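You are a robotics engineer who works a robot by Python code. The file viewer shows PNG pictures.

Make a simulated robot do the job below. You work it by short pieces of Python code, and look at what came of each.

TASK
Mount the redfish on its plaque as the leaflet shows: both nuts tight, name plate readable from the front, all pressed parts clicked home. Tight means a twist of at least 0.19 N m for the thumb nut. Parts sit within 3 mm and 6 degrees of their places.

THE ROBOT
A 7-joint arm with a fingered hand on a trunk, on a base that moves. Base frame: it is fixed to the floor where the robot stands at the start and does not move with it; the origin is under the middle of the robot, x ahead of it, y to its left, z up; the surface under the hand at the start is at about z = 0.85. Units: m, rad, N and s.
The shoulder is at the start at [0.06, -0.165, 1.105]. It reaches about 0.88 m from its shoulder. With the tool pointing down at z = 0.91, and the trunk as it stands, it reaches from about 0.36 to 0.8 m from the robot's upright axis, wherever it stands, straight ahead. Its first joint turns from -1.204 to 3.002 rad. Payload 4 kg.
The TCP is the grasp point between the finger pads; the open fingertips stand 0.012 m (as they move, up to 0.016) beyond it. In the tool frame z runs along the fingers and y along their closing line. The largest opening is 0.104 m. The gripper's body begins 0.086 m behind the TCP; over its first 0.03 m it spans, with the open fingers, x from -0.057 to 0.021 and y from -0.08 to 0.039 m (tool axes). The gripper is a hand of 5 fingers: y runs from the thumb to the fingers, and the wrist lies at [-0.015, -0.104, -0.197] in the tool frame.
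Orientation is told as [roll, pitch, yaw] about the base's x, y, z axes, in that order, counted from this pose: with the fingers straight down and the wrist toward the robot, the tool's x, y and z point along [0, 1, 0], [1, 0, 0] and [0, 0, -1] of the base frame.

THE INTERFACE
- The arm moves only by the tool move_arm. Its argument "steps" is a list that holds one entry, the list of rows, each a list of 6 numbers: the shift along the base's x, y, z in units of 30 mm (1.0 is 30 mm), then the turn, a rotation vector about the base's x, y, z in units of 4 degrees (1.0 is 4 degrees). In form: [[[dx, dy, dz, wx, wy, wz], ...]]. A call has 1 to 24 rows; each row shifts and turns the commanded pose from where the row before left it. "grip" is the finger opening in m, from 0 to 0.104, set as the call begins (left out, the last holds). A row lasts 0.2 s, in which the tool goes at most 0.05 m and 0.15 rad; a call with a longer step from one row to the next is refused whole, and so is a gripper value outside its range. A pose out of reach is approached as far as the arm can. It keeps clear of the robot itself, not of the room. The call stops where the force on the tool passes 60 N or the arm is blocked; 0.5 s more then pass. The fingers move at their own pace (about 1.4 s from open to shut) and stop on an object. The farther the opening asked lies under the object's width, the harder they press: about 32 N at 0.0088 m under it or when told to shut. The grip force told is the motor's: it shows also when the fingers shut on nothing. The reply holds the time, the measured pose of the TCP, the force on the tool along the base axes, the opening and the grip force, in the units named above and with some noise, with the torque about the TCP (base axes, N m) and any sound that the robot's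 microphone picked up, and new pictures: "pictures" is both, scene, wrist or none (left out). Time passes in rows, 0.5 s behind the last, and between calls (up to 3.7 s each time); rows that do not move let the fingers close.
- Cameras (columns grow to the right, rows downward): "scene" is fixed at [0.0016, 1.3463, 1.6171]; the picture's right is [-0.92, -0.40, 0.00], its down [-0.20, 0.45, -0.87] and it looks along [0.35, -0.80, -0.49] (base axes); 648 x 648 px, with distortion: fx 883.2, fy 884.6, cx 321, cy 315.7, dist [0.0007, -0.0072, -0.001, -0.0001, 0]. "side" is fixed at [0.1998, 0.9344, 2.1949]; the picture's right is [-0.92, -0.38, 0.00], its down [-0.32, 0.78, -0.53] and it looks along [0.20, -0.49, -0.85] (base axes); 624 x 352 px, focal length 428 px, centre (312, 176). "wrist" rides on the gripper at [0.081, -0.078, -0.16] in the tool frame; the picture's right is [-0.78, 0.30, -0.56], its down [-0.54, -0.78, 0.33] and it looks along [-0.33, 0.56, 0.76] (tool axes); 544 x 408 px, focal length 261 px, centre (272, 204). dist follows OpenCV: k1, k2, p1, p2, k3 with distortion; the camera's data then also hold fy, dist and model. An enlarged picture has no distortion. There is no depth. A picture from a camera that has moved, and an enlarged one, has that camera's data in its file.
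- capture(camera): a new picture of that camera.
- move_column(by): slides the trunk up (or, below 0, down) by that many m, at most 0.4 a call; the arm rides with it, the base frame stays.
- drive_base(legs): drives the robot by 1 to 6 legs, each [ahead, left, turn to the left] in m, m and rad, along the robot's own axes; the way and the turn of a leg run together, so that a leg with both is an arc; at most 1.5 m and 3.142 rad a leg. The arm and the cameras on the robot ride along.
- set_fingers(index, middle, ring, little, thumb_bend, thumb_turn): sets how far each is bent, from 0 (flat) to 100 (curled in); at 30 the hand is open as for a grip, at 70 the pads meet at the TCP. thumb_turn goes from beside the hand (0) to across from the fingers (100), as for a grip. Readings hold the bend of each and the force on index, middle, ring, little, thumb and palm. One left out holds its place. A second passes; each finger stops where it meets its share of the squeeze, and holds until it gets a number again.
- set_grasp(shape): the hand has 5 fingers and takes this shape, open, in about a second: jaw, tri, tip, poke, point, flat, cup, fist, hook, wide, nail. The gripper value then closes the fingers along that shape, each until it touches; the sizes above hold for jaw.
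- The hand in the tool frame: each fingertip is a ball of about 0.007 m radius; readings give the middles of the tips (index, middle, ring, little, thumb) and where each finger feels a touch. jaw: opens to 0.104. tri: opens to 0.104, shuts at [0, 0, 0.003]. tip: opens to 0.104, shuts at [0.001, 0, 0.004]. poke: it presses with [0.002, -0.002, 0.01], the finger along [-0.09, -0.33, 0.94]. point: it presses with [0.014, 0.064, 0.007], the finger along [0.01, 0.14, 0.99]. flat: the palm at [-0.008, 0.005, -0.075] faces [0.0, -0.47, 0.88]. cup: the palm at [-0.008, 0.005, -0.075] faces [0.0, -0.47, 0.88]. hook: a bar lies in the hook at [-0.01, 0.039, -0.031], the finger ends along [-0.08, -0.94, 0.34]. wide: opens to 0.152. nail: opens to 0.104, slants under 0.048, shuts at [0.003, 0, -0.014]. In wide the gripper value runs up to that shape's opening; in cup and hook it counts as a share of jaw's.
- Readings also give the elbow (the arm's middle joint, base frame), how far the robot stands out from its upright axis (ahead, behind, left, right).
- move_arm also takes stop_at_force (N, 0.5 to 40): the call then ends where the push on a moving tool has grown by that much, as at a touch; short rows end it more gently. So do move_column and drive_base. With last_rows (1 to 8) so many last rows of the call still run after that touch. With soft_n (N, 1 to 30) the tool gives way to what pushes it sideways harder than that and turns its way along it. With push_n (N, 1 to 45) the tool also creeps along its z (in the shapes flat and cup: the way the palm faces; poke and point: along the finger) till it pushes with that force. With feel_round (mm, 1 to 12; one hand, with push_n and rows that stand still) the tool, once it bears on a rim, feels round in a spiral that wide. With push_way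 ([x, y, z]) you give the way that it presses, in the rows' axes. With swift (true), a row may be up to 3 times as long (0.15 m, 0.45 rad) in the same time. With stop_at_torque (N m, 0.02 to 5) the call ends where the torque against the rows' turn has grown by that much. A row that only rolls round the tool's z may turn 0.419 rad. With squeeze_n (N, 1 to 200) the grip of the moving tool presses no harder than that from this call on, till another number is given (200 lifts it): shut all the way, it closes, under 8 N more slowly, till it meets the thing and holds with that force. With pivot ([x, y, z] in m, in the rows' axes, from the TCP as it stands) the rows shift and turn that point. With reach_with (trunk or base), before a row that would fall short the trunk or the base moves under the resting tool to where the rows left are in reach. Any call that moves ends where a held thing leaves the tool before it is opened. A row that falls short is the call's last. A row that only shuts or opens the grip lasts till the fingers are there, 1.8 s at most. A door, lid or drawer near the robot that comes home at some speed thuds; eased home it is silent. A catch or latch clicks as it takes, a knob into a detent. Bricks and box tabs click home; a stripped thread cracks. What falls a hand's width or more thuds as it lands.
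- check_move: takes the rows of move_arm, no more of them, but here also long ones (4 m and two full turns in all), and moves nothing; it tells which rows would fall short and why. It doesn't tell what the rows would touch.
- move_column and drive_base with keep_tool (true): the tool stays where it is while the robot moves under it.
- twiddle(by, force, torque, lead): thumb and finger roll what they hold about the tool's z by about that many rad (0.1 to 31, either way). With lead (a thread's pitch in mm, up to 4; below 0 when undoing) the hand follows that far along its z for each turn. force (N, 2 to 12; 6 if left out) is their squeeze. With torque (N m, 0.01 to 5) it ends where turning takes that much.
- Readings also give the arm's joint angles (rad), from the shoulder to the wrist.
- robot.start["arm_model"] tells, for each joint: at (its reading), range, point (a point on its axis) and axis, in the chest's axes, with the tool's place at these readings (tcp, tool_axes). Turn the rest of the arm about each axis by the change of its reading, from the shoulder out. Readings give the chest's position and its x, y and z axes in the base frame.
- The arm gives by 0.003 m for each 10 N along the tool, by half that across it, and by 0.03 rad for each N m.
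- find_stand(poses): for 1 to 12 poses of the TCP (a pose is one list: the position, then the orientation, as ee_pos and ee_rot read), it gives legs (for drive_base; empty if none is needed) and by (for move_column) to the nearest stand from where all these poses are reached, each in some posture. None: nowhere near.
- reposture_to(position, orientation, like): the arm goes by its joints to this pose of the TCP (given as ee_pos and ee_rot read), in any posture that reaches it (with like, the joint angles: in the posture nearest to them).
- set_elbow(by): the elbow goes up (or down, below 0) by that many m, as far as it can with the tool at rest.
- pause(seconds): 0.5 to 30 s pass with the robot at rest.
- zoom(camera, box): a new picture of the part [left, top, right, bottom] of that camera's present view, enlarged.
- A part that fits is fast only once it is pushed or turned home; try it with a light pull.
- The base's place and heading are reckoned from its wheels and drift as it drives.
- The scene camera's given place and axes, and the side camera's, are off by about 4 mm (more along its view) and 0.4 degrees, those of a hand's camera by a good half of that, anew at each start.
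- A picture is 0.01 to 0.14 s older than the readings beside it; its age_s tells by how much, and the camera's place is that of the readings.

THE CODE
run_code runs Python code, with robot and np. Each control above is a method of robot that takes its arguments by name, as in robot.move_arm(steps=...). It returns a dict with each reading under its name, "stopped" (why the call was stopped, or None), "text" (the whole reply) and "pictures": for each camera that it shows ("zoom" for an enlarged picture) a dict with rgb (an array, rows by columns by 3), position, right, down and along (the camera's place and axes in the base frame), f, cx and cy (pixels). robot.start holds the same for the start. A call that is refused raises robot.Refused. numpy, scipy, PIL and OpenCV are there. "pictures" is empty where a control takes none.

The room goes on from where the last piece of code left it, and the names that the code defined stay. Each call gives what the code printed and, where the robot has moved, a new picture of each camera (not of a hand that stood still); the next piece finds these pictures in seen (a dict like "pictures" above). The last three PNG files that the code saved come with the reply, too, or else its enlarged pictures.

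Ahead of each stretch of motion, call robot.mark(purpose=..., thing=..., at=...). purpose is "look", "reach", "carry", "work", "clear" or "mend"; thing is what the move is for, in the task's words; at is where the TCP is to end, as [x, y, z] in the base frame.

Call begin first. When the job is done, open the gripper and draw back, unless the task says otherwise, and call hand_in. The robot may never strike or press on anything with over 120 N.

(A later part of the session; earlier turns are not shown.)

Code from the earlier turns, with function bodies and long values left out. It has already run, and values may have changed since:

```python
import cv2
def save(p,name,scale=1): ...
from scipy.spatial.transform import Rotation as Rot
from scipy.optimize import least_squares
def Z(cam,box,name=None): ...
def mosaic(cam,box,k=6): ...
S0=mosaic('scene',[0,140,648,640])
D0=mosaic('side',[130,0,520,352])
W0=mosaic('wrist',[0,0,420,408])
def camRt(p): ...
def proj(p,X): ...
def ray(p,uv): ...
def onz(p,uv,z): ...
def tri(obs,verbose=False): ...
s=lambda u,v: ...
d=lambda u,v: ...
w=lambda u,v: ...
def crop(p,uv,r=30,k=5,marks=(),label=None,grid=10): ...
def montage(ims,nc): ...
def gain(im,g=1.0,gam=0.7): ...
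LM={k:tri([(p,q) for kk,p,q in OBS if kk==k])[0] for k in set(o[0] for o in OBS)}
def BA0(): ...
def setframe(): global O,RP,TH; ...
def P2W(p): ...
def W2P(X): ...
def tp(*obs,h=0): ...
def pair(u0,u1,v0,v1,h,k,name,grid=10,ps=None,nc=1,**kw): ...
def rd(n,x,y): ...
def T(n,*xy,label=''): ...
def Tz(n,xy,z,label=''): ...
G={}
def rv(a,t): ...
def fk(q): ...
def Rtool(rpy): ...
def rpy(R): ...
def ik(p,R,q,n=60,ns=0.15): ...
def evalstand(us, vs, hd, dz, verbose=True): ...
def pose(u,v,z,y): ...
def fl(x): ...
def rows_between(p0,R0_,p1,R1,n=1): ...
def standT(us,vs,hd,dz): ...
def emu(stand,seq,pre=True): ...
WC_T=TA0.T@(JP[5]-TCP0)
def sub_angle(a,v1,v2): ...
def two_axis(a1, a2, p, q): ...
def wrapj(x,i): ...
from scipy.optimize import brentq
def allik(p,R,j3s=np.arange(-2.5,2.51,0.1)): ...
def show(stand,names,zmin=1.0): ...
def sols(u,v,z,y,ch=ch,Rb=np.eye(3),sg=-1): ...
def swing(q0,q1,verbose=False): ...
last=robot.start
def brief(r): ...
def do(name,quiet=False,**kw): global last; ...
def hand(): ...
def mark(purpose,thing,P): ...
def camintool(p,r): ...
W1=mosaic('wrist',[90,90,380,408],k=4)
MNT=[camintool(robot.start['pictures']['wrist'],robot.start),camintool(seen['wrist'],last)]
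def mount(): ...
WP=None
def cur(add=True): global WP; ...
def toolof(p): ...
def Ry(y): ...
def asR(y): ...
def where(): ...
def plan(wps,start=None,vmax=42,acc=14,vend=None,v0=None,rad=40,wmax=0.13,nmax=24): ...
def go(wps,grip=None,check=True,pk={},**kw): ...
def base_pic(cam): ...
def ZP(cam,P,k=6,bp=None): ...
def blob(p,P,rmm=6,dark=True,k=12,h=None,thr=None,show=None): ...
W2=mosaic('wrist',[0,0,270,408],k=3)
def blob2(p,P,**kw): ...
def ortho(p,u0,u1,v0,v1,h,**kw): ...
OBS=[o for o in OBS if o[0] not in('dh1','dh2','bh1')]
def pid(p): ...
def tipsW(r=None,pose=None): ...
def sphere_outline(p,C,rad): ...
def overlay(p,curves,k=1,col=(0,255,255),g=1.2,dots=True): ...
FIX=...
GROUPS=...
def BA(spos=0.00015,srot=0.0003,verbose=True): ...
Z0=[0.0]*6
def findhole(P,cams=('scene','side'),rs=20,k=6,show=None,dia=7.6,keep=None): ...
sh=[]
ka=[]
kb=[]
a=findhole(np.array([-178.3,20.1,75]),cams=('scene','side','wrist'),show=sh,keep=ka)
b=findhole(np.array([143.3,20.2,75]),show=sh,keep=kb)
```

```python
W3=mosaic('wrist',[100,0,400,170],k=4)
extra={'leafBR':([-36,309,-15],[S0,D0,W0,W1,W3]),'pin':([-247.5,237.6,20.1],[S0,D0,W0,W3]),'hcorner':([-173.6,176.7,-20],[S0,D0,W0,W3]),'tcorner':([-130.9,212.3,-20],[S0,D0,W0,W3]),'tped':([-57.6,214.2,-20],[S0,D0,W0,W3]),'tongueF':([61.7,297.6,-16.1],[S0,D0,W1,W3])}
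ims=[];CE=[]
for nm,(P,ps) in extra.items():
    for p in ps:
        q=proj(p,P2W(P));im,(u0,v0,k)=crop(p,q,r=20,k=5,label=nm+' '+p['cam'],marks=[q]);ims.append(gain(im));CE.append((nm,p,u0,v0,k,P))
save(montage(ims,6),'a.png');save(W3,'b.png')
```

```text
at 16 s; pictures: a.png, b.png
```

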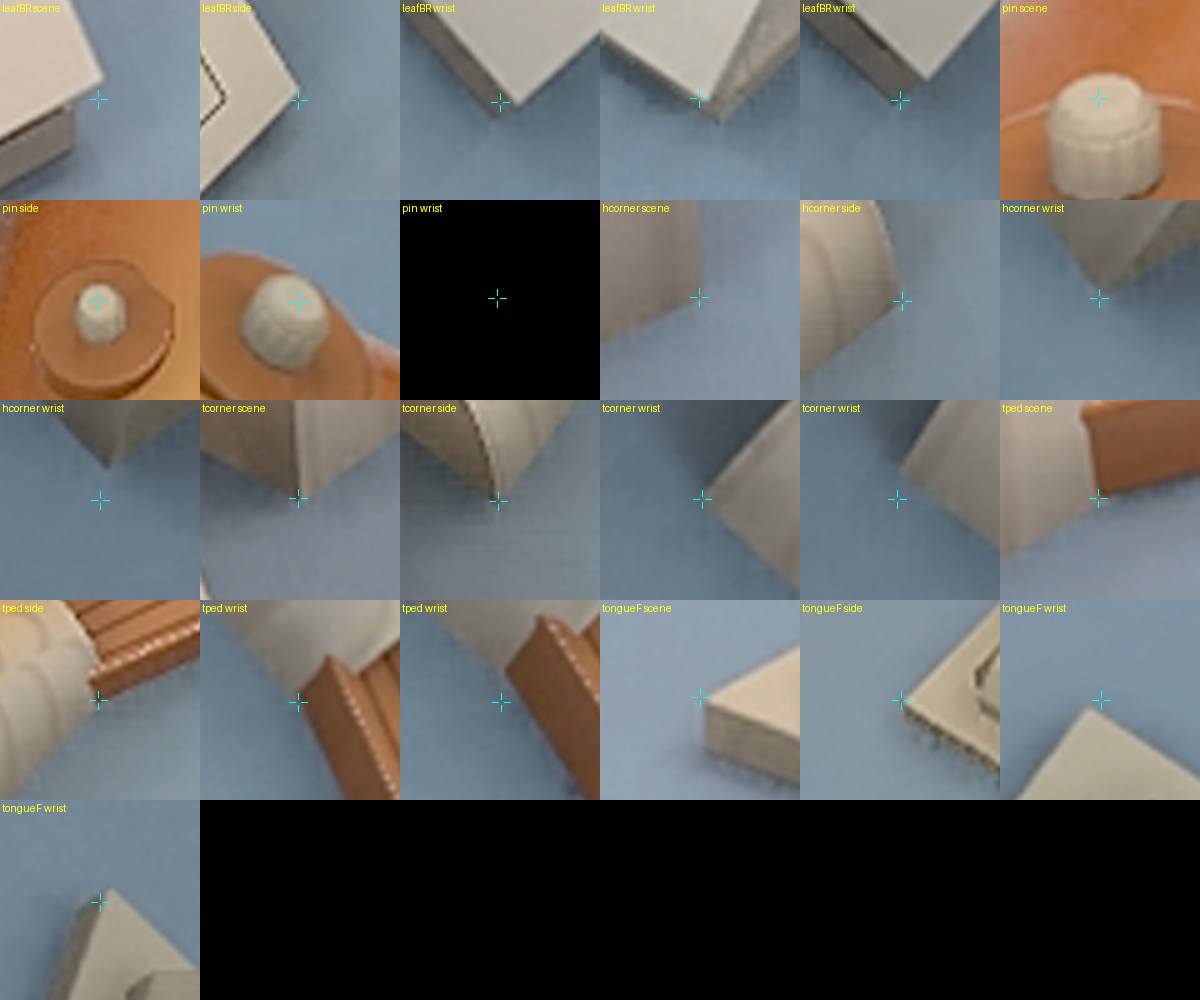

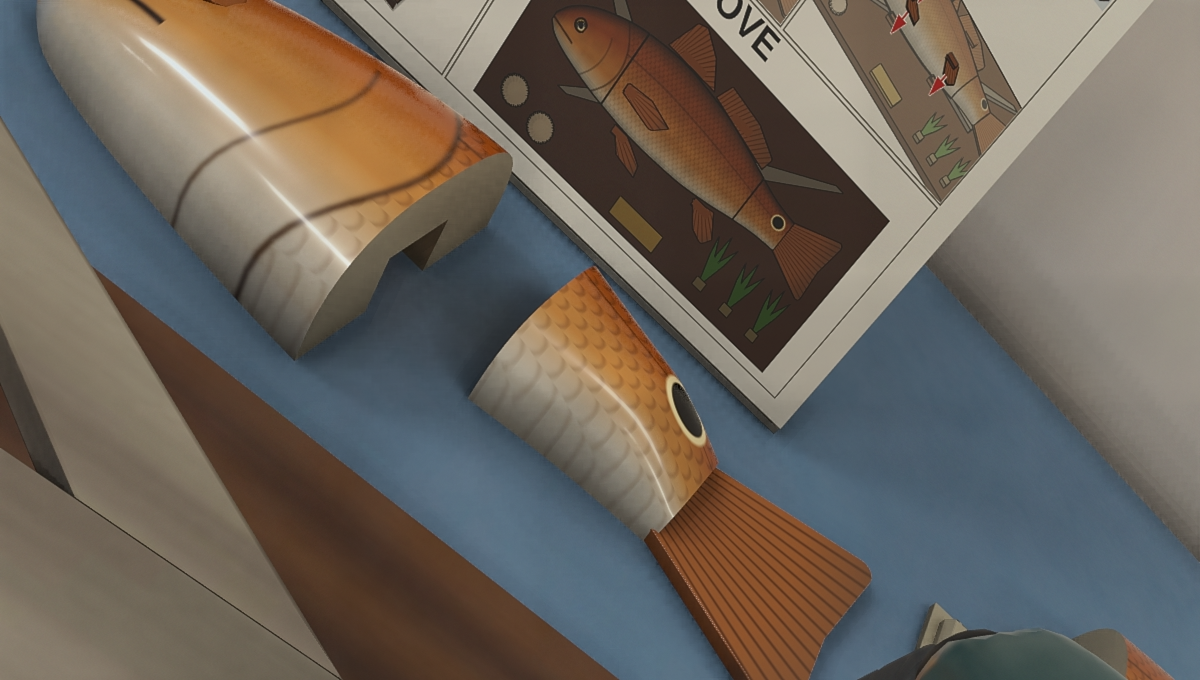

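```python
where();print(W3['position'],seen['wrist']['position'],WP['position'],WP['age_s'],W3['age_s'])
px=[(104,78),(299,90),(519,104),(712,105),(928,79),None,None,None,None,(701,299),(901,301),(1100,298),(108,468),(302,500),(498,502),(703,499),(899,471),(1100,497),(96,701),(300,698),(505,671),(703,706),(902,703),(1089,706),(110,888)]
for (nm,p,u0,v0,k,P),xy in zip(CE,px):
    if xy is None: continue
    x,y=xy;OBS.append((nm,p,np.array([u0+(x%200)/k,v0+(y%200)/k])))
    if nm not in LM: LM[nm]=P2W(P)
for p,q in ka: OBS.append(('dh1b',p,q))
LM['dh1b']=P2W(a)
GROUPS.append(['hcorner','tcorner','tped'])
BA(0.00015,0.0003);print(np.round(W2P(LM['A']),2))
BA(0.0008,0.002);print(np.round(W2P(LM['A']),2),O)
print(sorted(set(pid(p) for k,p,q in OBS if p['cam']=='wrist')))
```

```text
tool [-26.43  21.2   73.53] yaw,tiltU,tiltV [ 2.69 -0.12  0.07]
[0.3456 0.2687 1.1039] [0.3456 0.2687 1.1039] [0.3456 0.2687 1.1039] 0.044 0.044
rms px 0.24259541072657903 cost 65.52335746110779
scene [-3.9221 -2.9625 -8.1744] [-0.2405  0.178   0.3097] sd [0.855  0.7185 1.2118] [0.0206 0.0248 0.0266]
side [ 3.8653 -2.3627 -2.5932] [-0.0296  0.1905 -0.1726] sd [1.3747 1.2179 1.2267] [0.0421 0.0477 0.0394]
wrist [ 0.3712 -1.682   0.7376] [-0.0622 -0.0743 -0.1299] sd [0.377  0.3111 0.827 ] [0.0279 0.0326 0.0385]
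views [[ 0.05 -0.22 -0.01 -0.41  0.01  0.21]
 [-0.25  0.46  0.18  0.6   0.39  0.31]
 [ 0.31 -0.31  0.02 -0.27 -0.55 -0.58]
 [-0.07  0.05 -0.17  0.06  0.1   0.05]]
sd st1 [0.5373 0.635  0.6053]
[-284.79  139.96    0.02]
rms px 0.19457905390817082 cost 32.22176171039379
scene [-3.1402 -2.1552 -9.5701] [-0.2624  0.1914  0.3885] sd [1.8387 0.9056 2.3715] [0.0258 0.0549 0.0433]
side [ 1.6854 -0.9288 -3.8828] [-0.0532  0.093  -0.0491] sd [1.8504 1.5956 2.3338] [0.0535 0.0599 0.0689]
wrist [ 0.47   -2.1266 -0.7402] [0.0169 0.0378 0.0253] sd [0.4576 0.47   1.1012] [0.0777 0.0765 0.0838]
views [[ 0.16 -0.5   0.03 -0.74 -0.68 -0.33]
 [ 0.16  1.04  0.19 -0.14  0.85  1.33]
 [ 0.53 -0.76  0.02  0.23 -0.51 -1.4 ]
 [-0.54 -0.16 -0.22  0.55  0.08  0.4 ]]
sd st1 [0.8147 0.9398 0.7351]
[-285.19  139.93   -0.03] [0.3808 0.1552 0.8705]
[(np.float64(0.1416), np.float64(0.3036), np.float64(1.3428)), (np.float64(0.3456), np.float64(0.2687), np.float64(1.1039)), (np.float64(0.4321), np.float64(0.0685), np.float64(1.2291)), (np.float64(0.6486), np.float64(-0.1194), np.float64(1.0743))]
at 16 s; pictures: none, as the robot has not moved
```

```python
X,e=tri(ka[:2]);a=W2P(X);print(a,e)
st1=W2P(LM['st1']);st2=W2P(LM['st2']);Ld=np.linalg.norm(LM['dh1']-LM['dh2'])*1000;print(st1,st2,Ld)
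f_=lambda z:np.linalg.norm(W2P(onz(*kb[0],O[2]+z/1000))-a)-Ld
zb=brentq(f_,60,90);b=W2P(onz(*kb[0],O[2]+zb/1000));print(b)
ps=[ZP('side',[-195,20,70]),ZP('scene',[-195,20,70])]
pair(-230,-160,-15,55,72,9,'a.png',ps=ps,nc=2)
ps=[ZP('side',[160,20,70]),ZP('scene',[160,20,70])]
pair(125,195,-15,55,72.8,9,'b.png',ps=ps,nc=2)
```

```text
[-178.2594   18.2927   71.9711] [0.02, 0.02]
[-178.0875   20.1831   52.2964] [143.179   20.2454  52.2905] 321.1118148218124
[142.7903  21.8369  77.1963]
at 16 s; pictures: a.png, b.png
```

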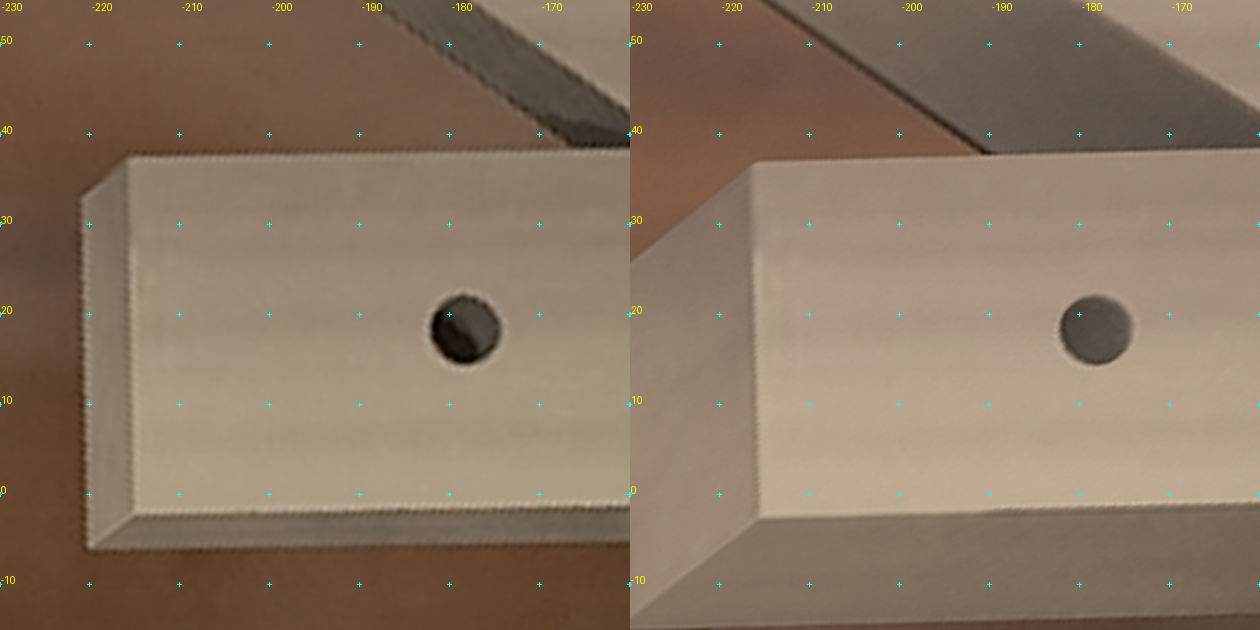

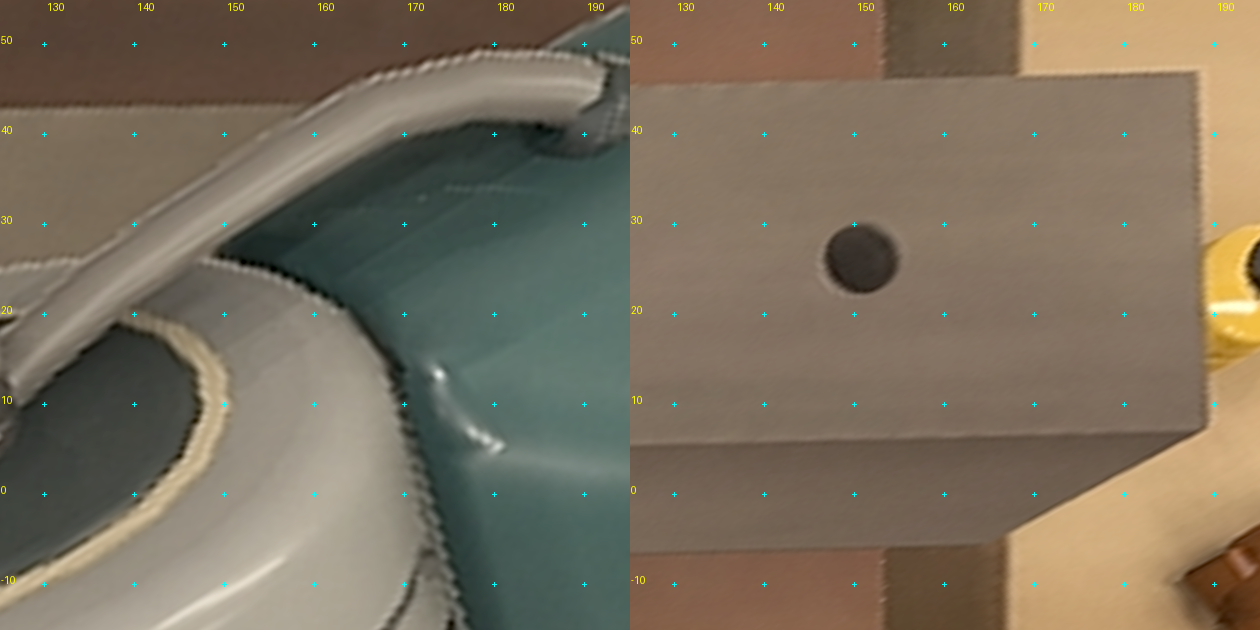

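```python
def relrows(dP,rot=(0,0,0),about=None,n=3,ease=True):
    """shift dP (mm, plaque axes) and turn rot (deg rotvec, plaque axes) about the plaque point 'about'"""
    dP=np.array(dP,float);rvv=np.radians(rot)
    if about is not None:
        t=W2P(last['ee_pos'])-np.array(about,float);dP=dP+Rot.from_rotvec(rvv).apply(t)-t
    w_=np.diff(0.5-0.5*np.cos(np.linspace(0,np.pi,n+1))) if ease and n>2 else np.ones(n)/n
    return [fl(np.round(np.concatenate([RP@dP/30*x,RP@rvv/np.radians(4)*x]),5)) for x in w_]
def rel(dP,rot=(0,0,0),about=None,n=3,**kw):
    r=do('move_arm',steps=[relrows(dP,rot,about,n)],**kw);return r
r=rel([0.25,0.15,-5.8],rot=(0,0.93,-0.62),about=(a+b)/2,n=3)
def barpose(z1,z2):
    ka=[];kb=[]
    a=findhole(np.array([-178.1,20.1,z1]),rs=6,keep=ka);findhole(np.array([143.2,20.2,z2]),rs=8,keep=kb,cams=('scene',))
    zb=brentq(lambda z:np.linalg.norm(W2P(onz(*kb[0],O[2]+z/1000))-a)-Ld,z2-15,z2+15);b=W2P(onz(*kb[0],O[2]+zb/1000));print('err',np.round(a-st1,2),np.round(b-st2,2));return a,b
a,b=barpose(68.8,68.8)
```

```text
t=17.4 P=[-24.5  20.2  67. ] rot=[ 1.09 -0.23  2.29] F=[-0.4, -0.2, -2.5] M=[-0.01, 0.04, 0.02] w=30.5 ff=27.7 stop=None
   > touch: [[0.0057, 0.0197, 0.0036], [-0.0111, 0.0185, 0.0038], [-0.0266, 0.0192, 0.0001], -, [0.0002, -0.0212, 0.0035]]
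   > joints allow a turn about the tool's z of: [1.222, -4.538]
   scene score 0.94 dia 7.8 [-176.25   21.11   68.8 ]
   side score 0.94 dia 7.7 [-177.34   20.47   68.8 ]
  -> [-177.78   20.07   69.92] [0.07, 0.07]
   scene score 0.96 dia 7.6 [143.64  21.09  68.8 ]
err [ 0.31 -0.11 17.63] [ 0.15  0.67 16.68]
at 17 s; pictures: scene, wrist, side, 259_zoom.png, 260_zoom.png, 262_zoom.png
```

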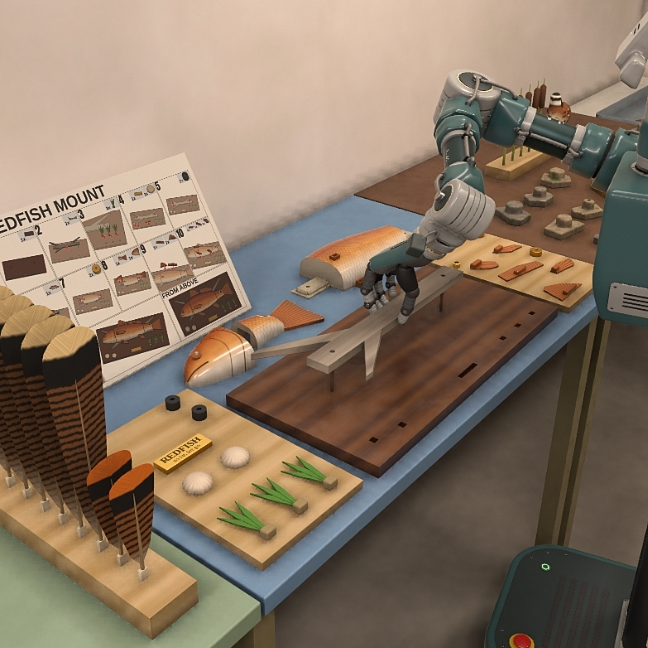

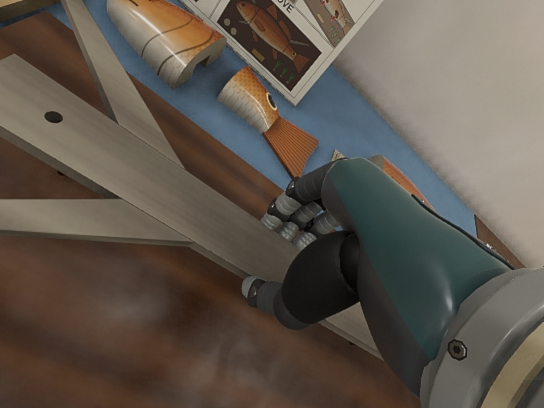

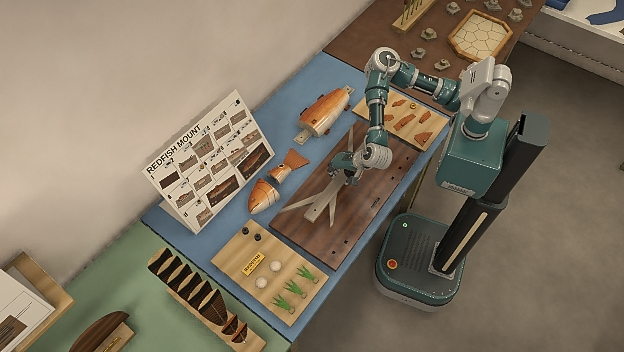

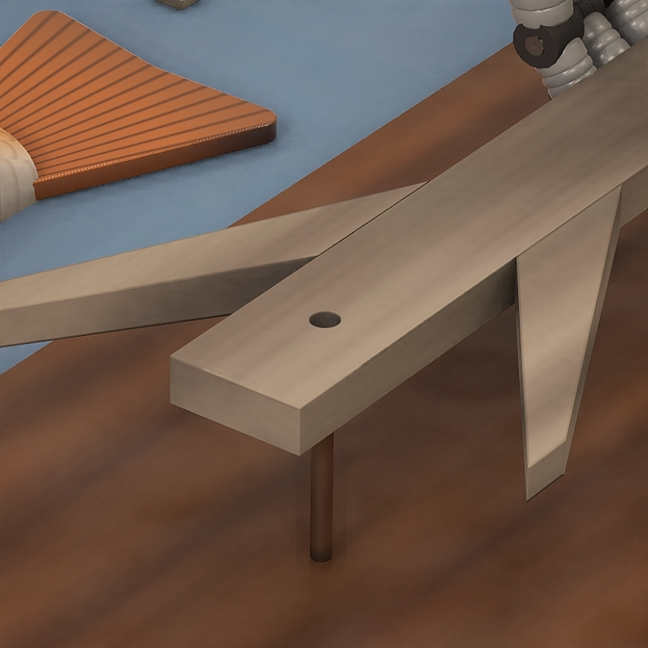

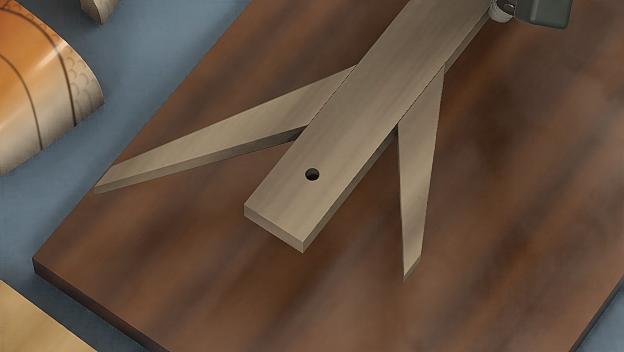

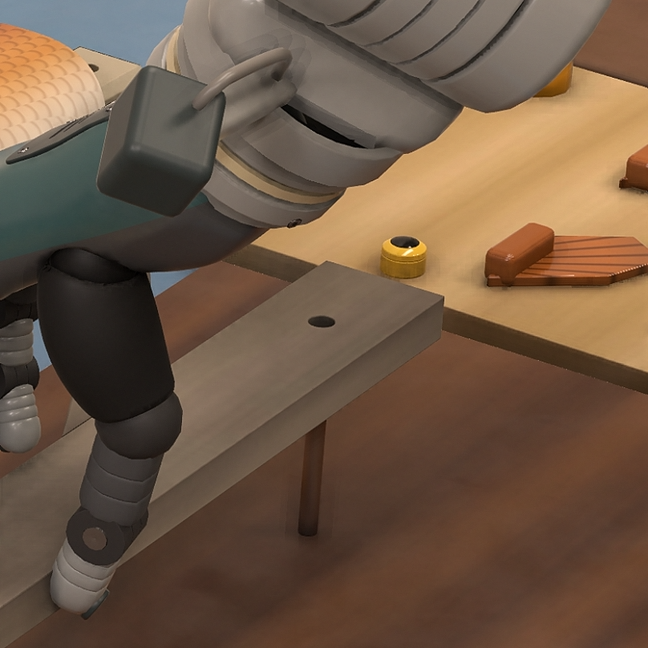

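```python
rows=relrows([-0.23,-0.28,-2],rot=(0,-0.15,-0.14),about=(a+b)/2,n=1)+relrows([0,0,-6],n=2)+relrows([0,0,-49],n=10,ease=False)
r=do('move_arm',steps=[rows],stop_at_force=5);where()
save(montage([ZP('scene',[-178,20,20],k=6)['rgb'],ZP('scene',[143,20,20],k=6)['rgb']],2),'b.png')
```

```text
t=20.4 P=[-23.9  22.7  11.6] rot=[ 1.03 -0.29  2.18] F=[0.5, 0.0, 2.8] M=[-0.04, -0.02, 0.0] w=30.0 ff=28.2 stop=None
   > touch: [[0.0054, 0.0207, 0.0048], [-0.0112, 0.0193, 0.0041], [-0.028, 0.0183, 0.0006], -, [-0.0002, -0.02, 0.0032]]
   > joints allow a turn about the tool's z of: [1.047, -4.712]
tool [-25.9   21.04  12.43] yaw,tiltU,tiltV [2.17 0.18 1.02]
at 20 s; pictures: scene, wrist, side, b.png
```

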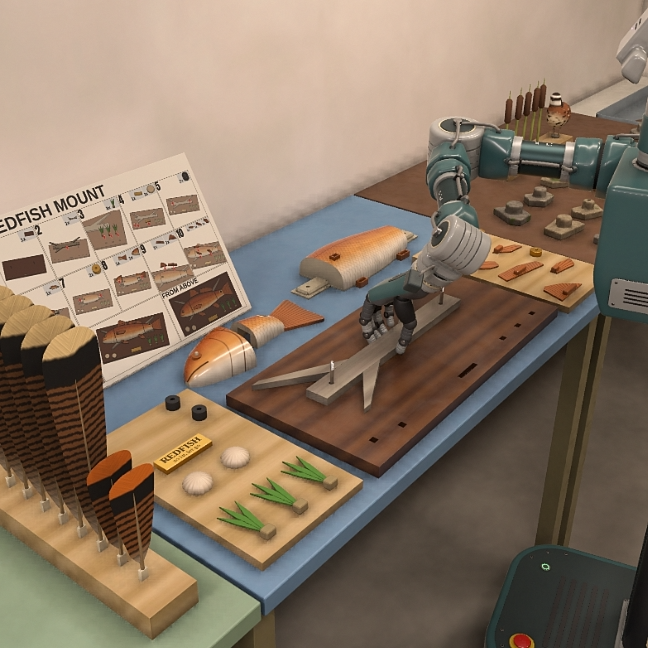

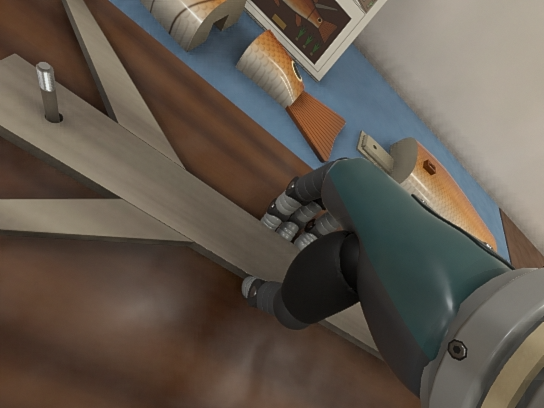

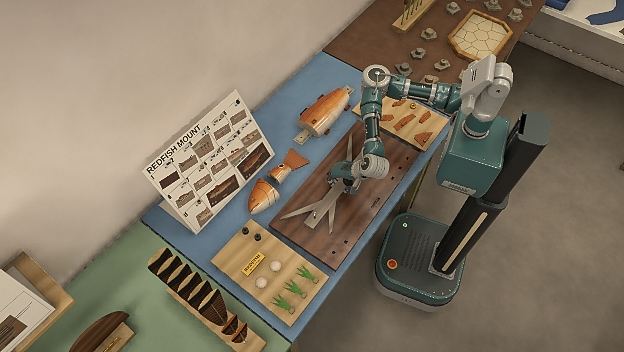

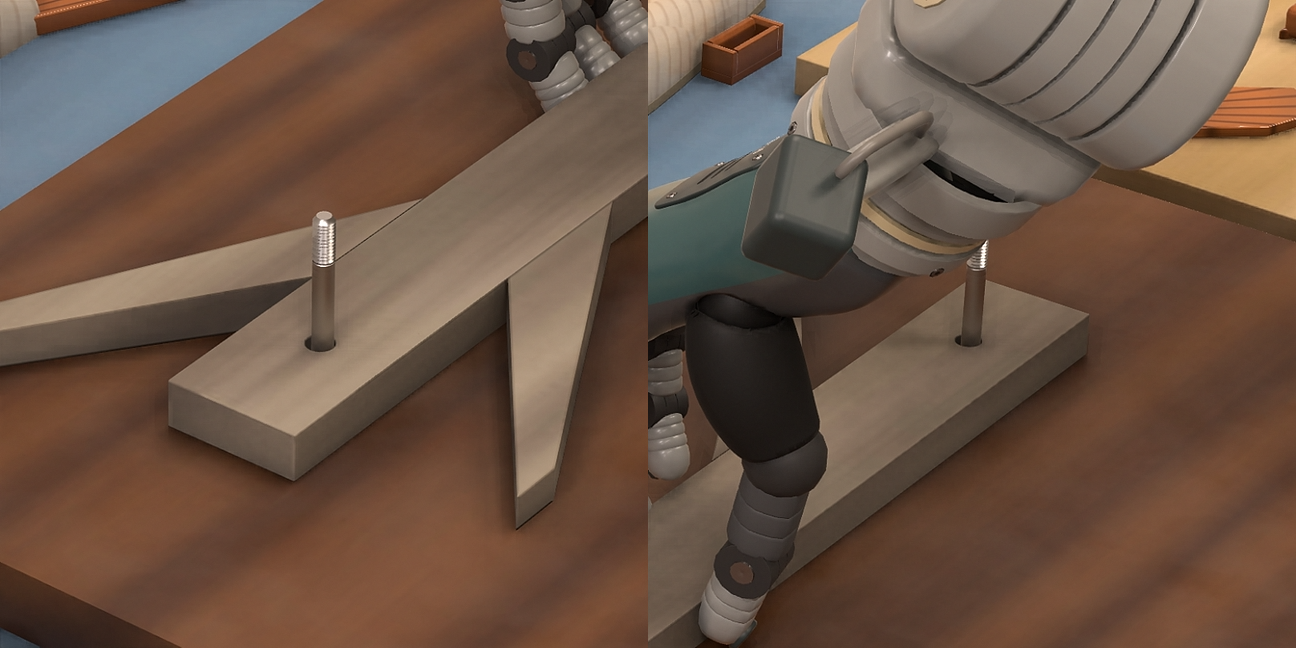

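```python
T1=[(-472,-104,5,88),(-352,-108,5,88),(125,-112,10,90),(235,-112,10,90),(235,-112,60,90),(-60,-112,60,90),(-424,90,4,-2),(0,-115,10,0),(0,-115,50,0),(-458,31,4,30),(-240,-100,10,30),(-185,-112,10,30),(-351,186,5,30),(-178,20,70,20),(143,20,70,10)]
def margin(stand,t,j3s=np.arange(-2.2,-0.6,0.2)):
    b,Rb=standT(*stand);u,v,z,y=t;p=Rb.T@(P2W([u,v,z])-b);R=Rb.T@Rtool([0,0,TH+np.radians(y)])
    Wc=p+R@WC_T
    # keep wrist and hand off the chest (front at x=0.13, bottom at z=-0.12)
    cl=max(Wc[0]-0.13,-0.12-Wc[2],-0.17-Wc[1]) 
    S=[s_ for s_ in allik(p,R,j3s) if s_[0][5]<-0.25 and s_[2][2]+b[2]>1.0 and (s_[2][0]>0.22 or s_[2][1]<-0.25)]
    if not S: return -1
    return min(max(min(s_[1],(s_[0][3]-0.3)) for s_ in S),(cl-0.06)*8)
res=[]
for us in [-40,0,40,80]:
  for vs in [-460,-420,-380,-340]:
    for hd in [13.4,25,40]:
      for dz in [0.1,0.17,0.24]:
        ms=[]
        for t in T1:
            ms.append(margin((us,vs,hd,dz),t))
            if ms[-1]<0: break
        res.append((min(ms),us,vs,hd,dz,np.round(ms,2)))
res.sort(key=lambda x:-x[0])
for x in res[:10]: print(x)
```

```text
(np.float64(0.21767625275994495), -40, -420, 13.4, 0.24, array([0.59, 0.83, 0.53, 0.35, 0.34, 0.54, 0.37, 0.32, 0.22, 0.49, 0.48, 0.39, 0.34, 0.6 , 0.76]))
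(np.float64(0.18461940501035956), -40, -420, 40, 0.24, array([0.98, 0.83, 0.18, 0.19, 0.25, 0.54, 0.58, 0.32, 0.22, 0.83, 0.48, 0.39, 0.34, 0.6 , 0.37]))
(np.float64(0.16518027928800505), -40, -460, 13.4, 0.17, array([0.62, 0.81, 0.57, 0.42, 0.49, 0.55, 0.39, 0.24, 0.17, 0.51, 0.42, 0.33, 0.24, 0.63, 0.78]))
(np.float64(0.16513145051248612), -40, -460, 25, 0.17, array([0.81, 0.81, 0.42, 0.31, 0.46, 0.55, 0.57, 0.24, 0.17, 0.7 , 0.42, 0.33, 0.24, 0.63, 0.78]))
(np.float64(0.16507916444577164), -40, -460, 40, 0.17, array([1.04, 0.81, 0.37, 0.35, 0.3 , 0.55, 0.57, 0.24, 0.17, 0.85, 0.42, 0.33, 0.24, 0.63, 0.62]))
(np.float64(0.13492309358458465), -40, -380, 13.4, 0.24, array([0.61, 0.72, 0.38, 0.16, 0.37, 0.42, 0.43, 0.25, 0.13, 0.52, 0.39, 0.31, 0.64, 0.48, 0.64]))
(np.float64(0.1280234768114874), -40, -380, 40, 0.24, array([0.98, 0.72, 0.14, 0.13, 0.2 , 0.42, 0.77, 0.25, 0.13, 0.91, 0.39, 0.31, 0.64, 0.48, 0.64]))
(np.float64(0.12070989507991081), 40, -380, 25, 0.24, array([0.53, 0.88, 0.37, 0.13, 0.37, 0.39, 0.28, 0.23, 0.12, 0.42, 0.53, 0.41, 0.29, 0.57, 0.51]))
(np.float64(0.12066335862904998), 40, -380, 40, 0.24, array([0.75, 0.9 , 0.19, 0.14, 0.23, 0.39, 0.3 , 0.23, 0.12, 0.63, 0.53, 0.41, 0.29, 0.57, 0.51]))
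(np.float64(0.1182940565398014), 0, -380, 13.4, 0.24, array([0.49, 0.81, 0.54, 0.24, 0.41, 0.4 , 0.28, 0.23, 0.12, 0.39, 0.46, 0.35, 0.5 , 0.52, 0.57]))
at 20 s; pictures: none, as the robot has not moved
```

```python
def emu(stand,seq):
    b,Rb=standT(*stand);c=np.array(last['chest position']);Rc0=np.array(last['chest axes']).T
    hd=last['robot x, y, heading'][2];Rn=rv([0,0,1],hd)
    p0=np.array(last['ee_pos']);Rc=Rtool(last['ee_rot']);rows=[]
    for s_ in seq:
        p1=Rn@Rb.T@(P2W(s_[:3])-b)+c;R1=Rn@Rb.T@asR(s_[3])
        rows+=rows_between(p0,Rc,p1,R1);p0,Rc=p1,R1
    try: r=robot.check_move(steps=[rows]); return r['text'].split('\n')[0][:300]
    except robot.Refused as e: return str(e)
seqA=[(-472,-104,60,88),(-472,-104,5,88),(-472,-104,60,88),(235,-112,60,90),(235,-112,10,90),(235,-112,60,90),(-352,-108,50,88),(-352,-108,5,88),(-352,-108,50,88),(125,-112,50,90),(125,-112,10,90),(125,-112,60,90),(-424,90,70,0),(-424,90,4,-2)]
seqB=[(-424,90,70,0),(-424,90,4,-2),(-424,90,70,0),(0,-115,50,0),(0,-115,8,0),(0,-115,60,0),(-458,31,60,20),(-458,31,4,20),(-240,-100,50,20),(-240,-100,10,20),(-351,186,70,30),(-351,186,5,30),(-178,20,80,20),(143,20,80,10),(143,20,25,10)]
for st in [(-40,-410,13.4,0.26),(-40,-420,13.4,0.22),(-20,-400,13.4,0.26)]:
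    print(st,emu(st,seqA),'\n   ',emu(st,seqB))
b_,Rb_=standT(-40,-410,13.4,0.26);print(b_)
```

```text
(-40, -410, 13.4, 0.26) every row is in reach 
    every row is in reach
(-40, -420, 13.4, 0.22) every row is in reach 
    every row is in reach
(-20, -400, 13.4, 0.26) every row is in reach 
    every row is in reach
[-0.0673  0.4542  1.365 ]
at 20 s; pictures: scene, wrist, side
```

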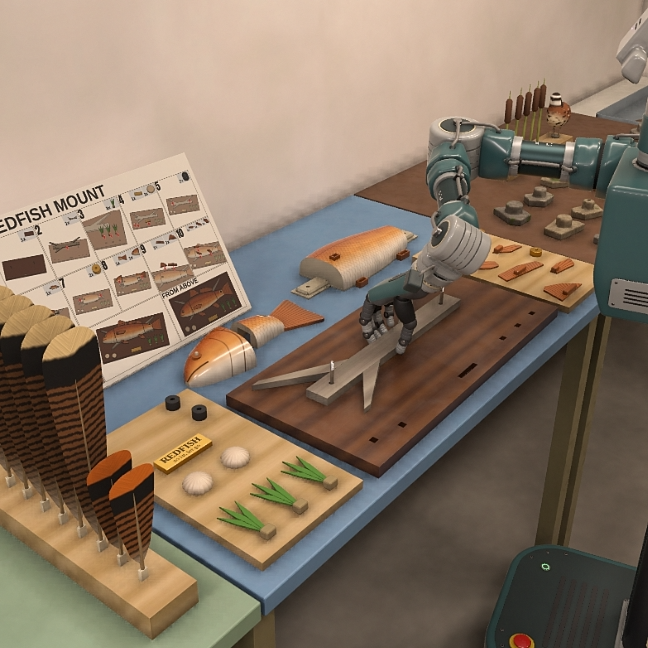

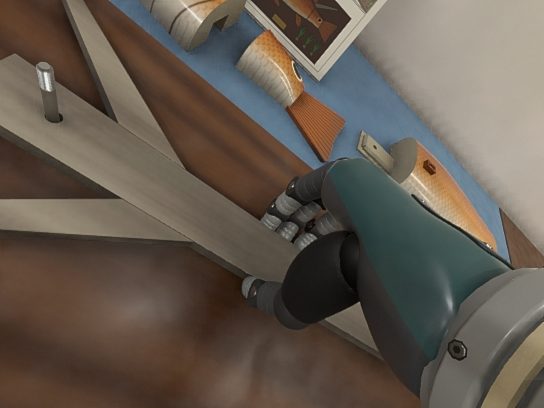

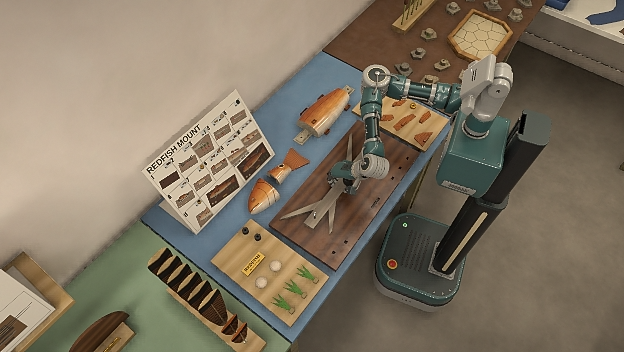

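```python
mark('clear','driftwood',(-25,21,262))
r=do('move_arm',steps=[[Z0]],grip=0.058)
r=do('move_column',by=0.25)
mark('reach','sea grass',(-472,-104,5))
r=do('drive_base',legs=[[-0.066,0.447,0.0]]);hand();print(r['robot x, y, heading']);where()
```

```text
t=22.3 P=[-25.6  22.   12.1] rot=[ 0.92 -0.4   2.35] F=[1.1, -0.6, 3.7] M=[-0.06, -0.12, 0.03] w=60.1 ff=12.5 stop=None
   > mean force: [0.22, 0.03, 2.52]
   > touch: [-, [-0.0128, 0.0394, 0.0122], -, -, -]
   > joints allow a turn about the tool's z of: [1.047, -4.712]
t=25.7 P=[-24.   21.  261.1] rot=[ 0.97 -0.06  2.29] F=[0.4, 0.3, -0.3] M=[0.0, 0.03, -0.03] w=57.3 ff=0.0 stop=None
t=28.9 P=[-449.3 -143.6  260.5] rot=[ 1.03 -0.11  1.89] F=[-0.8, -0.2, -0.6] M=[-0.01, -0.02, 0.01] w=57.3 ff=0.1 stop=None
bend [48.0, 48.0, 48.0, 48.0, 47.0, 100.0] forces [0.0, 0.0, 0.1, 0.0, 0.0, 0.1] 
tips [[5.6, 36.6, 4.0], [-10.8, 36.6, 4.0], [-28.1, 36.3, -0.3], [-44.1, 39.2, -12.4], [0.5, -36.6, 2.5]] 
q [1.599, -0.061, -1.696, 1.894, 1.004, -1.787, 2.129] elbow [0.3349, 0.3255, 1.3701] chest [-0.0598, 0.4525, 1.3627]
[-0.064, 0.4539, -0.011]
tool [-448.72 -143.9   259.91] yaw,tiltU,tiltV [ 1.98 -0.01  1.03]
at 29 s; pictures: scene, wrist, side
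```

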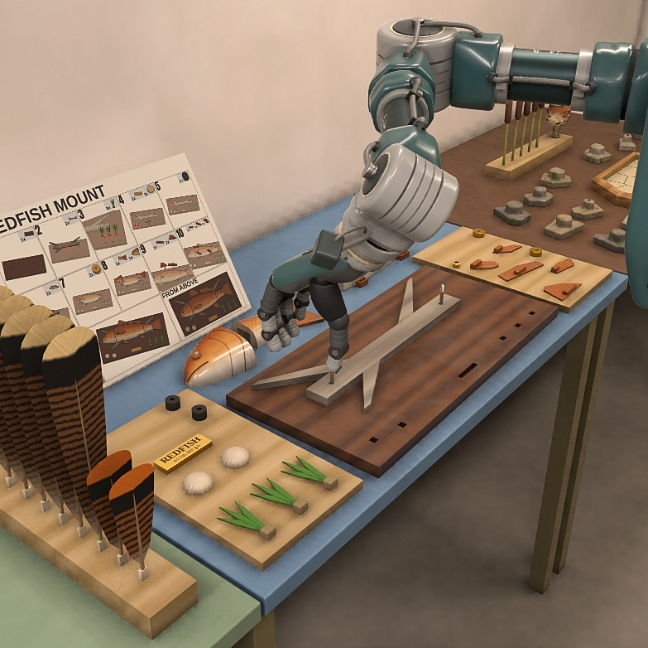

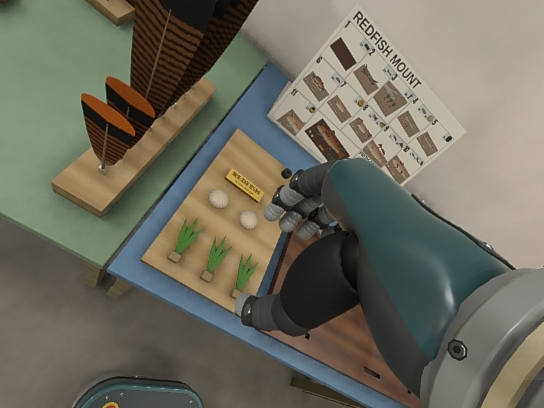

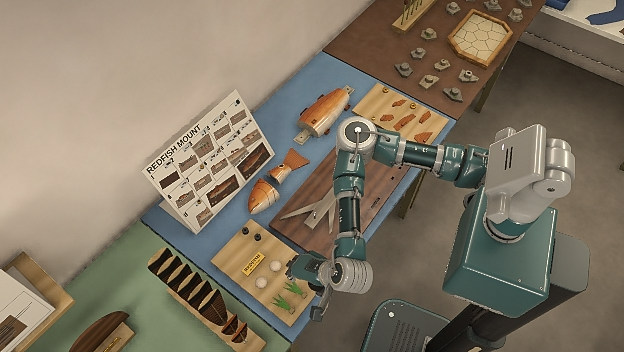

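```python
r=do('set_grasp',shape='tip');hand()
ODO=(np.eye(3),np.zeros(3))   # static = R @ reported + t
def R2S(X,odo=None): odo=odo or ODO;return np.asarray(X,float)@odo[0].T+odo[1]
def S2R(X): return (np.asarray(X,float)-ODO[1])@ODO[0]
for k,p,q in OBS:
    if p['cam']=='wrist': p.setdefault('odo',ODO)
for p,X,q in FIX:
    if p['cam']=='wrist': p.setdefault('odo',ODO)
for p in (W0,W1,W2,W3): p.setdefault('odo',ODO)
_camRt=camRt
def camRt(p):
    R,t=_camRt(p)
    if p['cam']=='wrist':
        od=p.get('odo') or ODO
        return R@od[0].T,od[0]@t+od[1]
    return R,t
def cur(add=True):
    global WP
    WP=robot.capture(camera='wrist')['pictures']['wrist'];WP['cam']='wrist'
    if add and cur.t!=last['t'] and len(MNT)<80: MNT.append(camintool(WP,last));cur.t=last['t']
    p,R=toolof(WP);p=(p+np.array(last['ee_pos']))/2
    R2=Rtool(last['ee_rot']);R=Rot.from_rotvec(0.4*Rot.from_matrix(R2@R.T).as_rotvec()).as_matrix()@R
    return R2S(p),ODO[0]@R
cur.t=-1
W4=mosaic('wrist',[130,110,400,390],k=4)
pts={'TL1':W2P(LM['TL1']),'slotL':[-25.1,-110.9,0],'slotR':[25.2,-119.4,0],'h2':W2P(LM['h2']),'TL3':[-508,-128,-6.1],'TL4':[-495.6,212.5,-6.1],'tipL':[-472.2,-21.9,-3.2],'tipM':[-412.1,-24,-3.3],'npNL':[-467.2,77.4,2.7],'npFL':[-466.2,104.6,2.7],'sp1':[-350.8,186.2,8.1]}
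save(overlay(W4,[proj(W4,P2W(P))+np.array([[0,0],[1,0],[-1,0],[0,1],[0,-1]]) for P in pts.values()],k=1),'a.png')
print({k:np.round(proj(W4,P2W(P))) for k,P in pts.items()})
```

```text
t=29.8 P=[-451.3 -144.7  260.6] rot=[ 0.92 -0.11  1.89] F=[-0.8, -0.5, 0.5] M=[0.02, 0.0, 0.02] w=92.8 ff=0.0 stop=None
bend [31.0, 90.0, 93.0, 93.0, 33.0, 98.0] forces [0.0, 0.0, 0.1, 0.0, 0.1, 0.1] 
tips [[0.8, 58.5, 2.5], [-9.4, -4.3, -43.6], [-25.0, -6.0, -51.8], [-36.1, -8.6, -57.7], [-0.5, -59.2, 1.9]] 
q [1.599, -0.063, -1.695, 1.895, 1.004, -1.789, 2.131] elbow [0.3329, 0.3327, 1.3696] chest [-0.0602, 0.4536, 1.3628]
{'TL1': array([699., 287.]), 'slotL': array([ 945., 1026.]), 'slotR': array([1007., 1079.]), 'h2': array([719., 904.]), 'TL3': array([ 68., 598.]), 'TL4': array([449.,  77.]), 'tipL': array([288., 425.]), 'tipM': array([398., 500.]), 'npNL': array([397., 268.]), 'npFL': array([421., 232.]), 'sp1': array([645., 251.])}
at 35 s; pictures: scene, wrist, side, a.png
```

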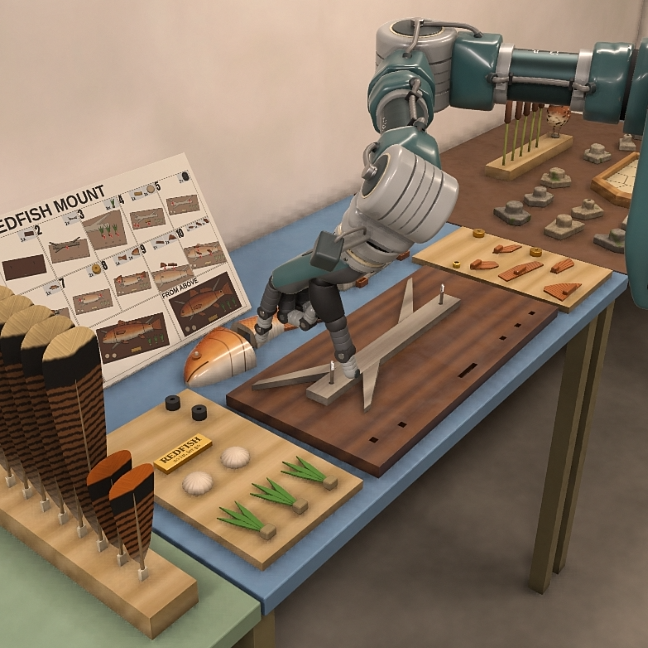

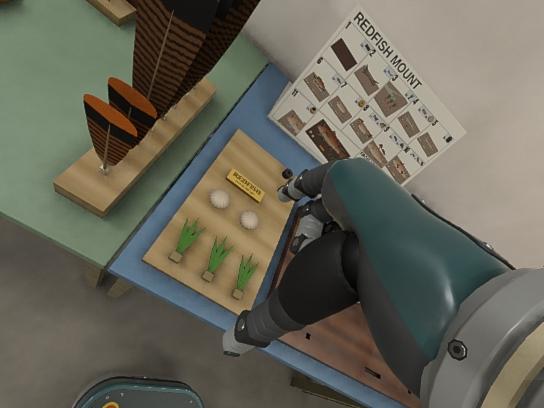

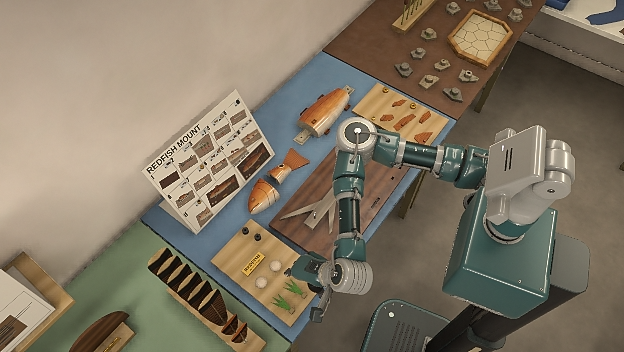

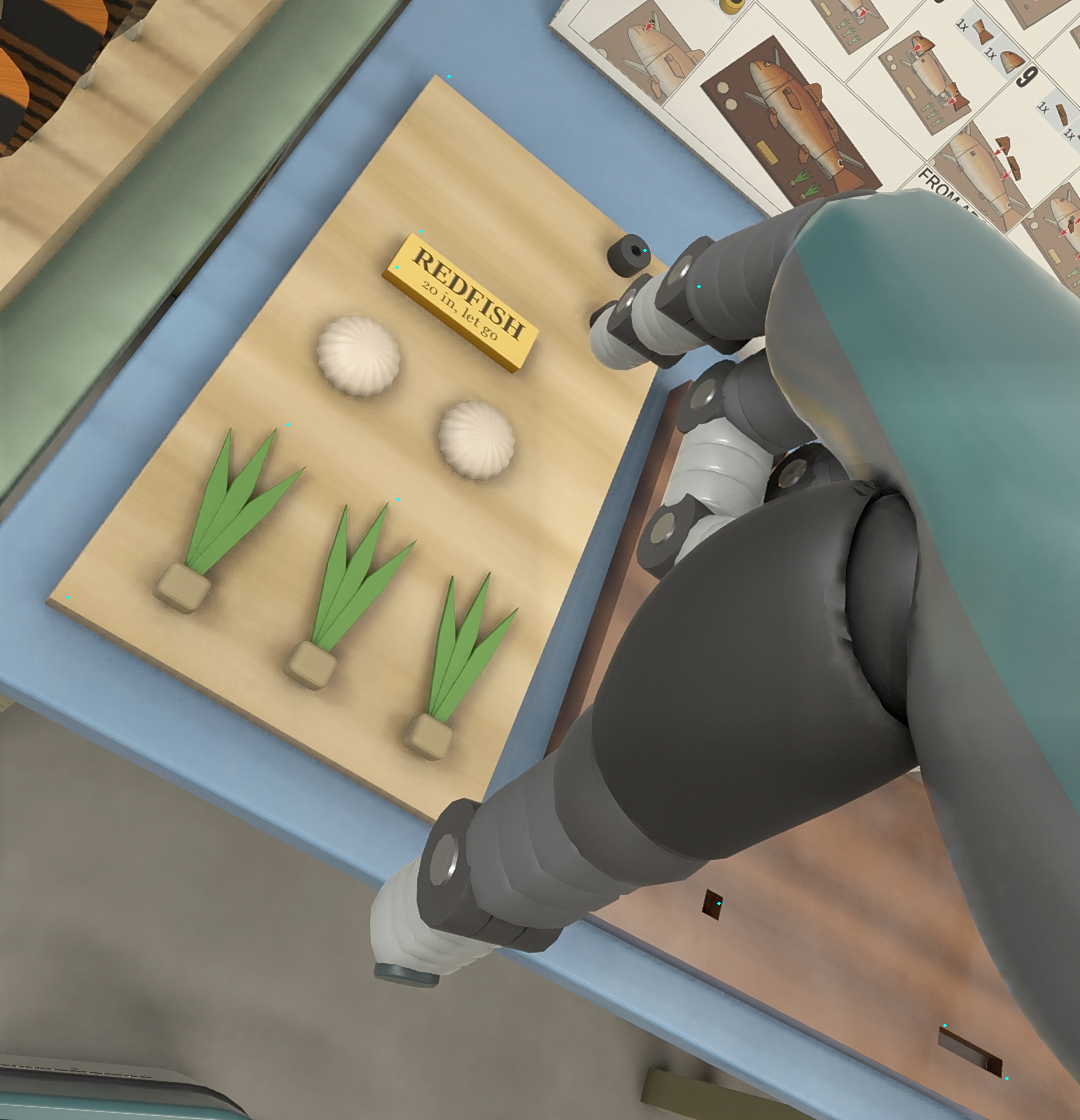

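```python
SC=np.array([1.003,1.0033,1.003])
for k in G: G[k]=np.array(G[k])*SC
REG=[]
def register(items,fit_rot=True,fit_z=False,apply=True):
    """items: (wrist picture, plaque point, pixel). Fits the shift/turn between reckoned and fixed frames."""
    global ODO
    od0=ODO;c=np.mean([P2W(P) for p,P,q in items],0)
    def mk(x):
        Rz=rv([0,0,1],x[3]*fit_rot);return (Rz@od0[0],Rz@(od0[1]-c)+c+np.array([x[0],x[1],x[2]*fit_z]))
    def f(x):
        od=mk(x);r=[]
        for p,P,q in items:
            pp=dict(p);pp['odo']=od;X=P2W(P);r+=list((proj(pp,X)-q)/p['f']*np.linalg.norm(X-camRt(pp)[1])*1000)
        return np.array(r+[x[2]*1000*0.3,x[3]*10])
    s_=least_squares(f,np.zeros(4),x_scale=0.001)
    print('shift mm (plaque axes)',np.round(RP.T@s_.x[:3]*1000,2),'turn deg',round(np.degrees(s_.x[3]),3),'res mm',np.round(s_.fun[:-2].reshape(-1,2),2).tolist())
    if apply: ODO=mk(s_.x)
    return s_.x
it=[(W4,np.array(P)*SC,np.array(q,float)) for P,q in [([-470.8,-21.8,-3.2],(276.5,429)),([-410.9,-23.9,-3.3],(388.5,503)),([-351.7,-26.2,-3.2],(489.5,571.5)),([-464.8,104.3,2.7],(409,234)),([-349.8,185.6,8.1],(636,251)),([-184.7,-111.6,0],(712.5,905)),([-25.1,-110.6,0],(940,1027)),([25.2,-119.2,0],(1002,1078))]]
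register(it,fit_z=True,apply=False);register(it)
def brief(r):
    p=W2P(R2S(r['ee_pos']));e=np.degrees(Rot.from_matrix(RP.T@ODO[0]@Rtool(r['ee_rot'])@(RP.T@Ry(0)).T).as_euler('zxy'))
    print('t=%.1f P=%s yaw,tU,tV=%s F=%s M=%s w=%.1f ff=%.1f stop=%s'%(r['t'],np.round(p,1),np.round(e,2),np.round(RP.T@r['ft_force'],1),np.round(RP.T@r['moment'],2),1000*r['gripper_width'],r['finger_force'],r['stopped']))
    known=('t','ee_pos','ee_rot','ft_force','moment','gripper_width','finger_force','shape','bend','finger forces','fingertips','joint angles','elbow','trunk travel left (down, up)','robot x, y, heading','stands out','chest position','chest axes',"joints allow a turn about the tool's z of")
    for l in r['text'].split('\n'):
        if l.split(':')[0] not in known: print('   >',l)
def torobot(rows): return [fl(np.round(np.concatenate([ODO[0].T@r_[:3],ODO[0].T@r_[3:]]),5)) for r_ in np.array(rows)]
_plan=plan
def plan(*a,**k): return torobot(_plan(*a,**k))
def relrows(dP,rot=(0,0,0),about=None,n=3,ease=True):
    dP=np.array(dP,float);rvv=np.radians(rot)
    if about is not None:
        t=W2P(R2S(last['ee_pos']))-np.array(about,float);dP=dP+Rot.from_rotvec(rvv).apply(t)-t
    w_=np.diff(0.5-0.5*np.cos(np.linspace(0,np.pi,n+1))) if ease and n>2 else np.ones(n)/n
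    return torobot([np.concatenate([RP@dP/30*x,RP@rvv/np.radians(4)*x]) for x in w_])
def mark(purpose,thing,P): robot.mark(purpose=purpose,thing=thing,at=fl(np.round(S2R(P2W(P[:3])),4)))
where()
pair(-490,-330,-125,-85,6.6,8,'a.png',ps=[D0,S0,W4],grid=5)
```

```text
shift mm (plaque axes) [3.39 2.65 1.07] turn deg -0.421 res mm [[-0.24, -0.07], [-0.35, 0.26], [0.49, 0.51], [0.56, -0.51], [-0.19, -0.15], [0.04, 0.17], [-0.05, -0.68], [-0.16, 0.45]]
shift mm (plaque axes) [3.95 3.02 0.  ] turn deg -0.454 res mm [[-0.61, -0.32], [-0.56, 0.08], [0.42, 0.39], [0.3, -1.04], [-0.18, -0.73], [0.32, 0.38], [0.59, -0.41], [0.59, 0.76]]
tool [-448.35 -140.75  260.4 ] yaw,tiltU,tiltV [1.51 0.04 0.93]
at 37 s; pictures: a.png
```

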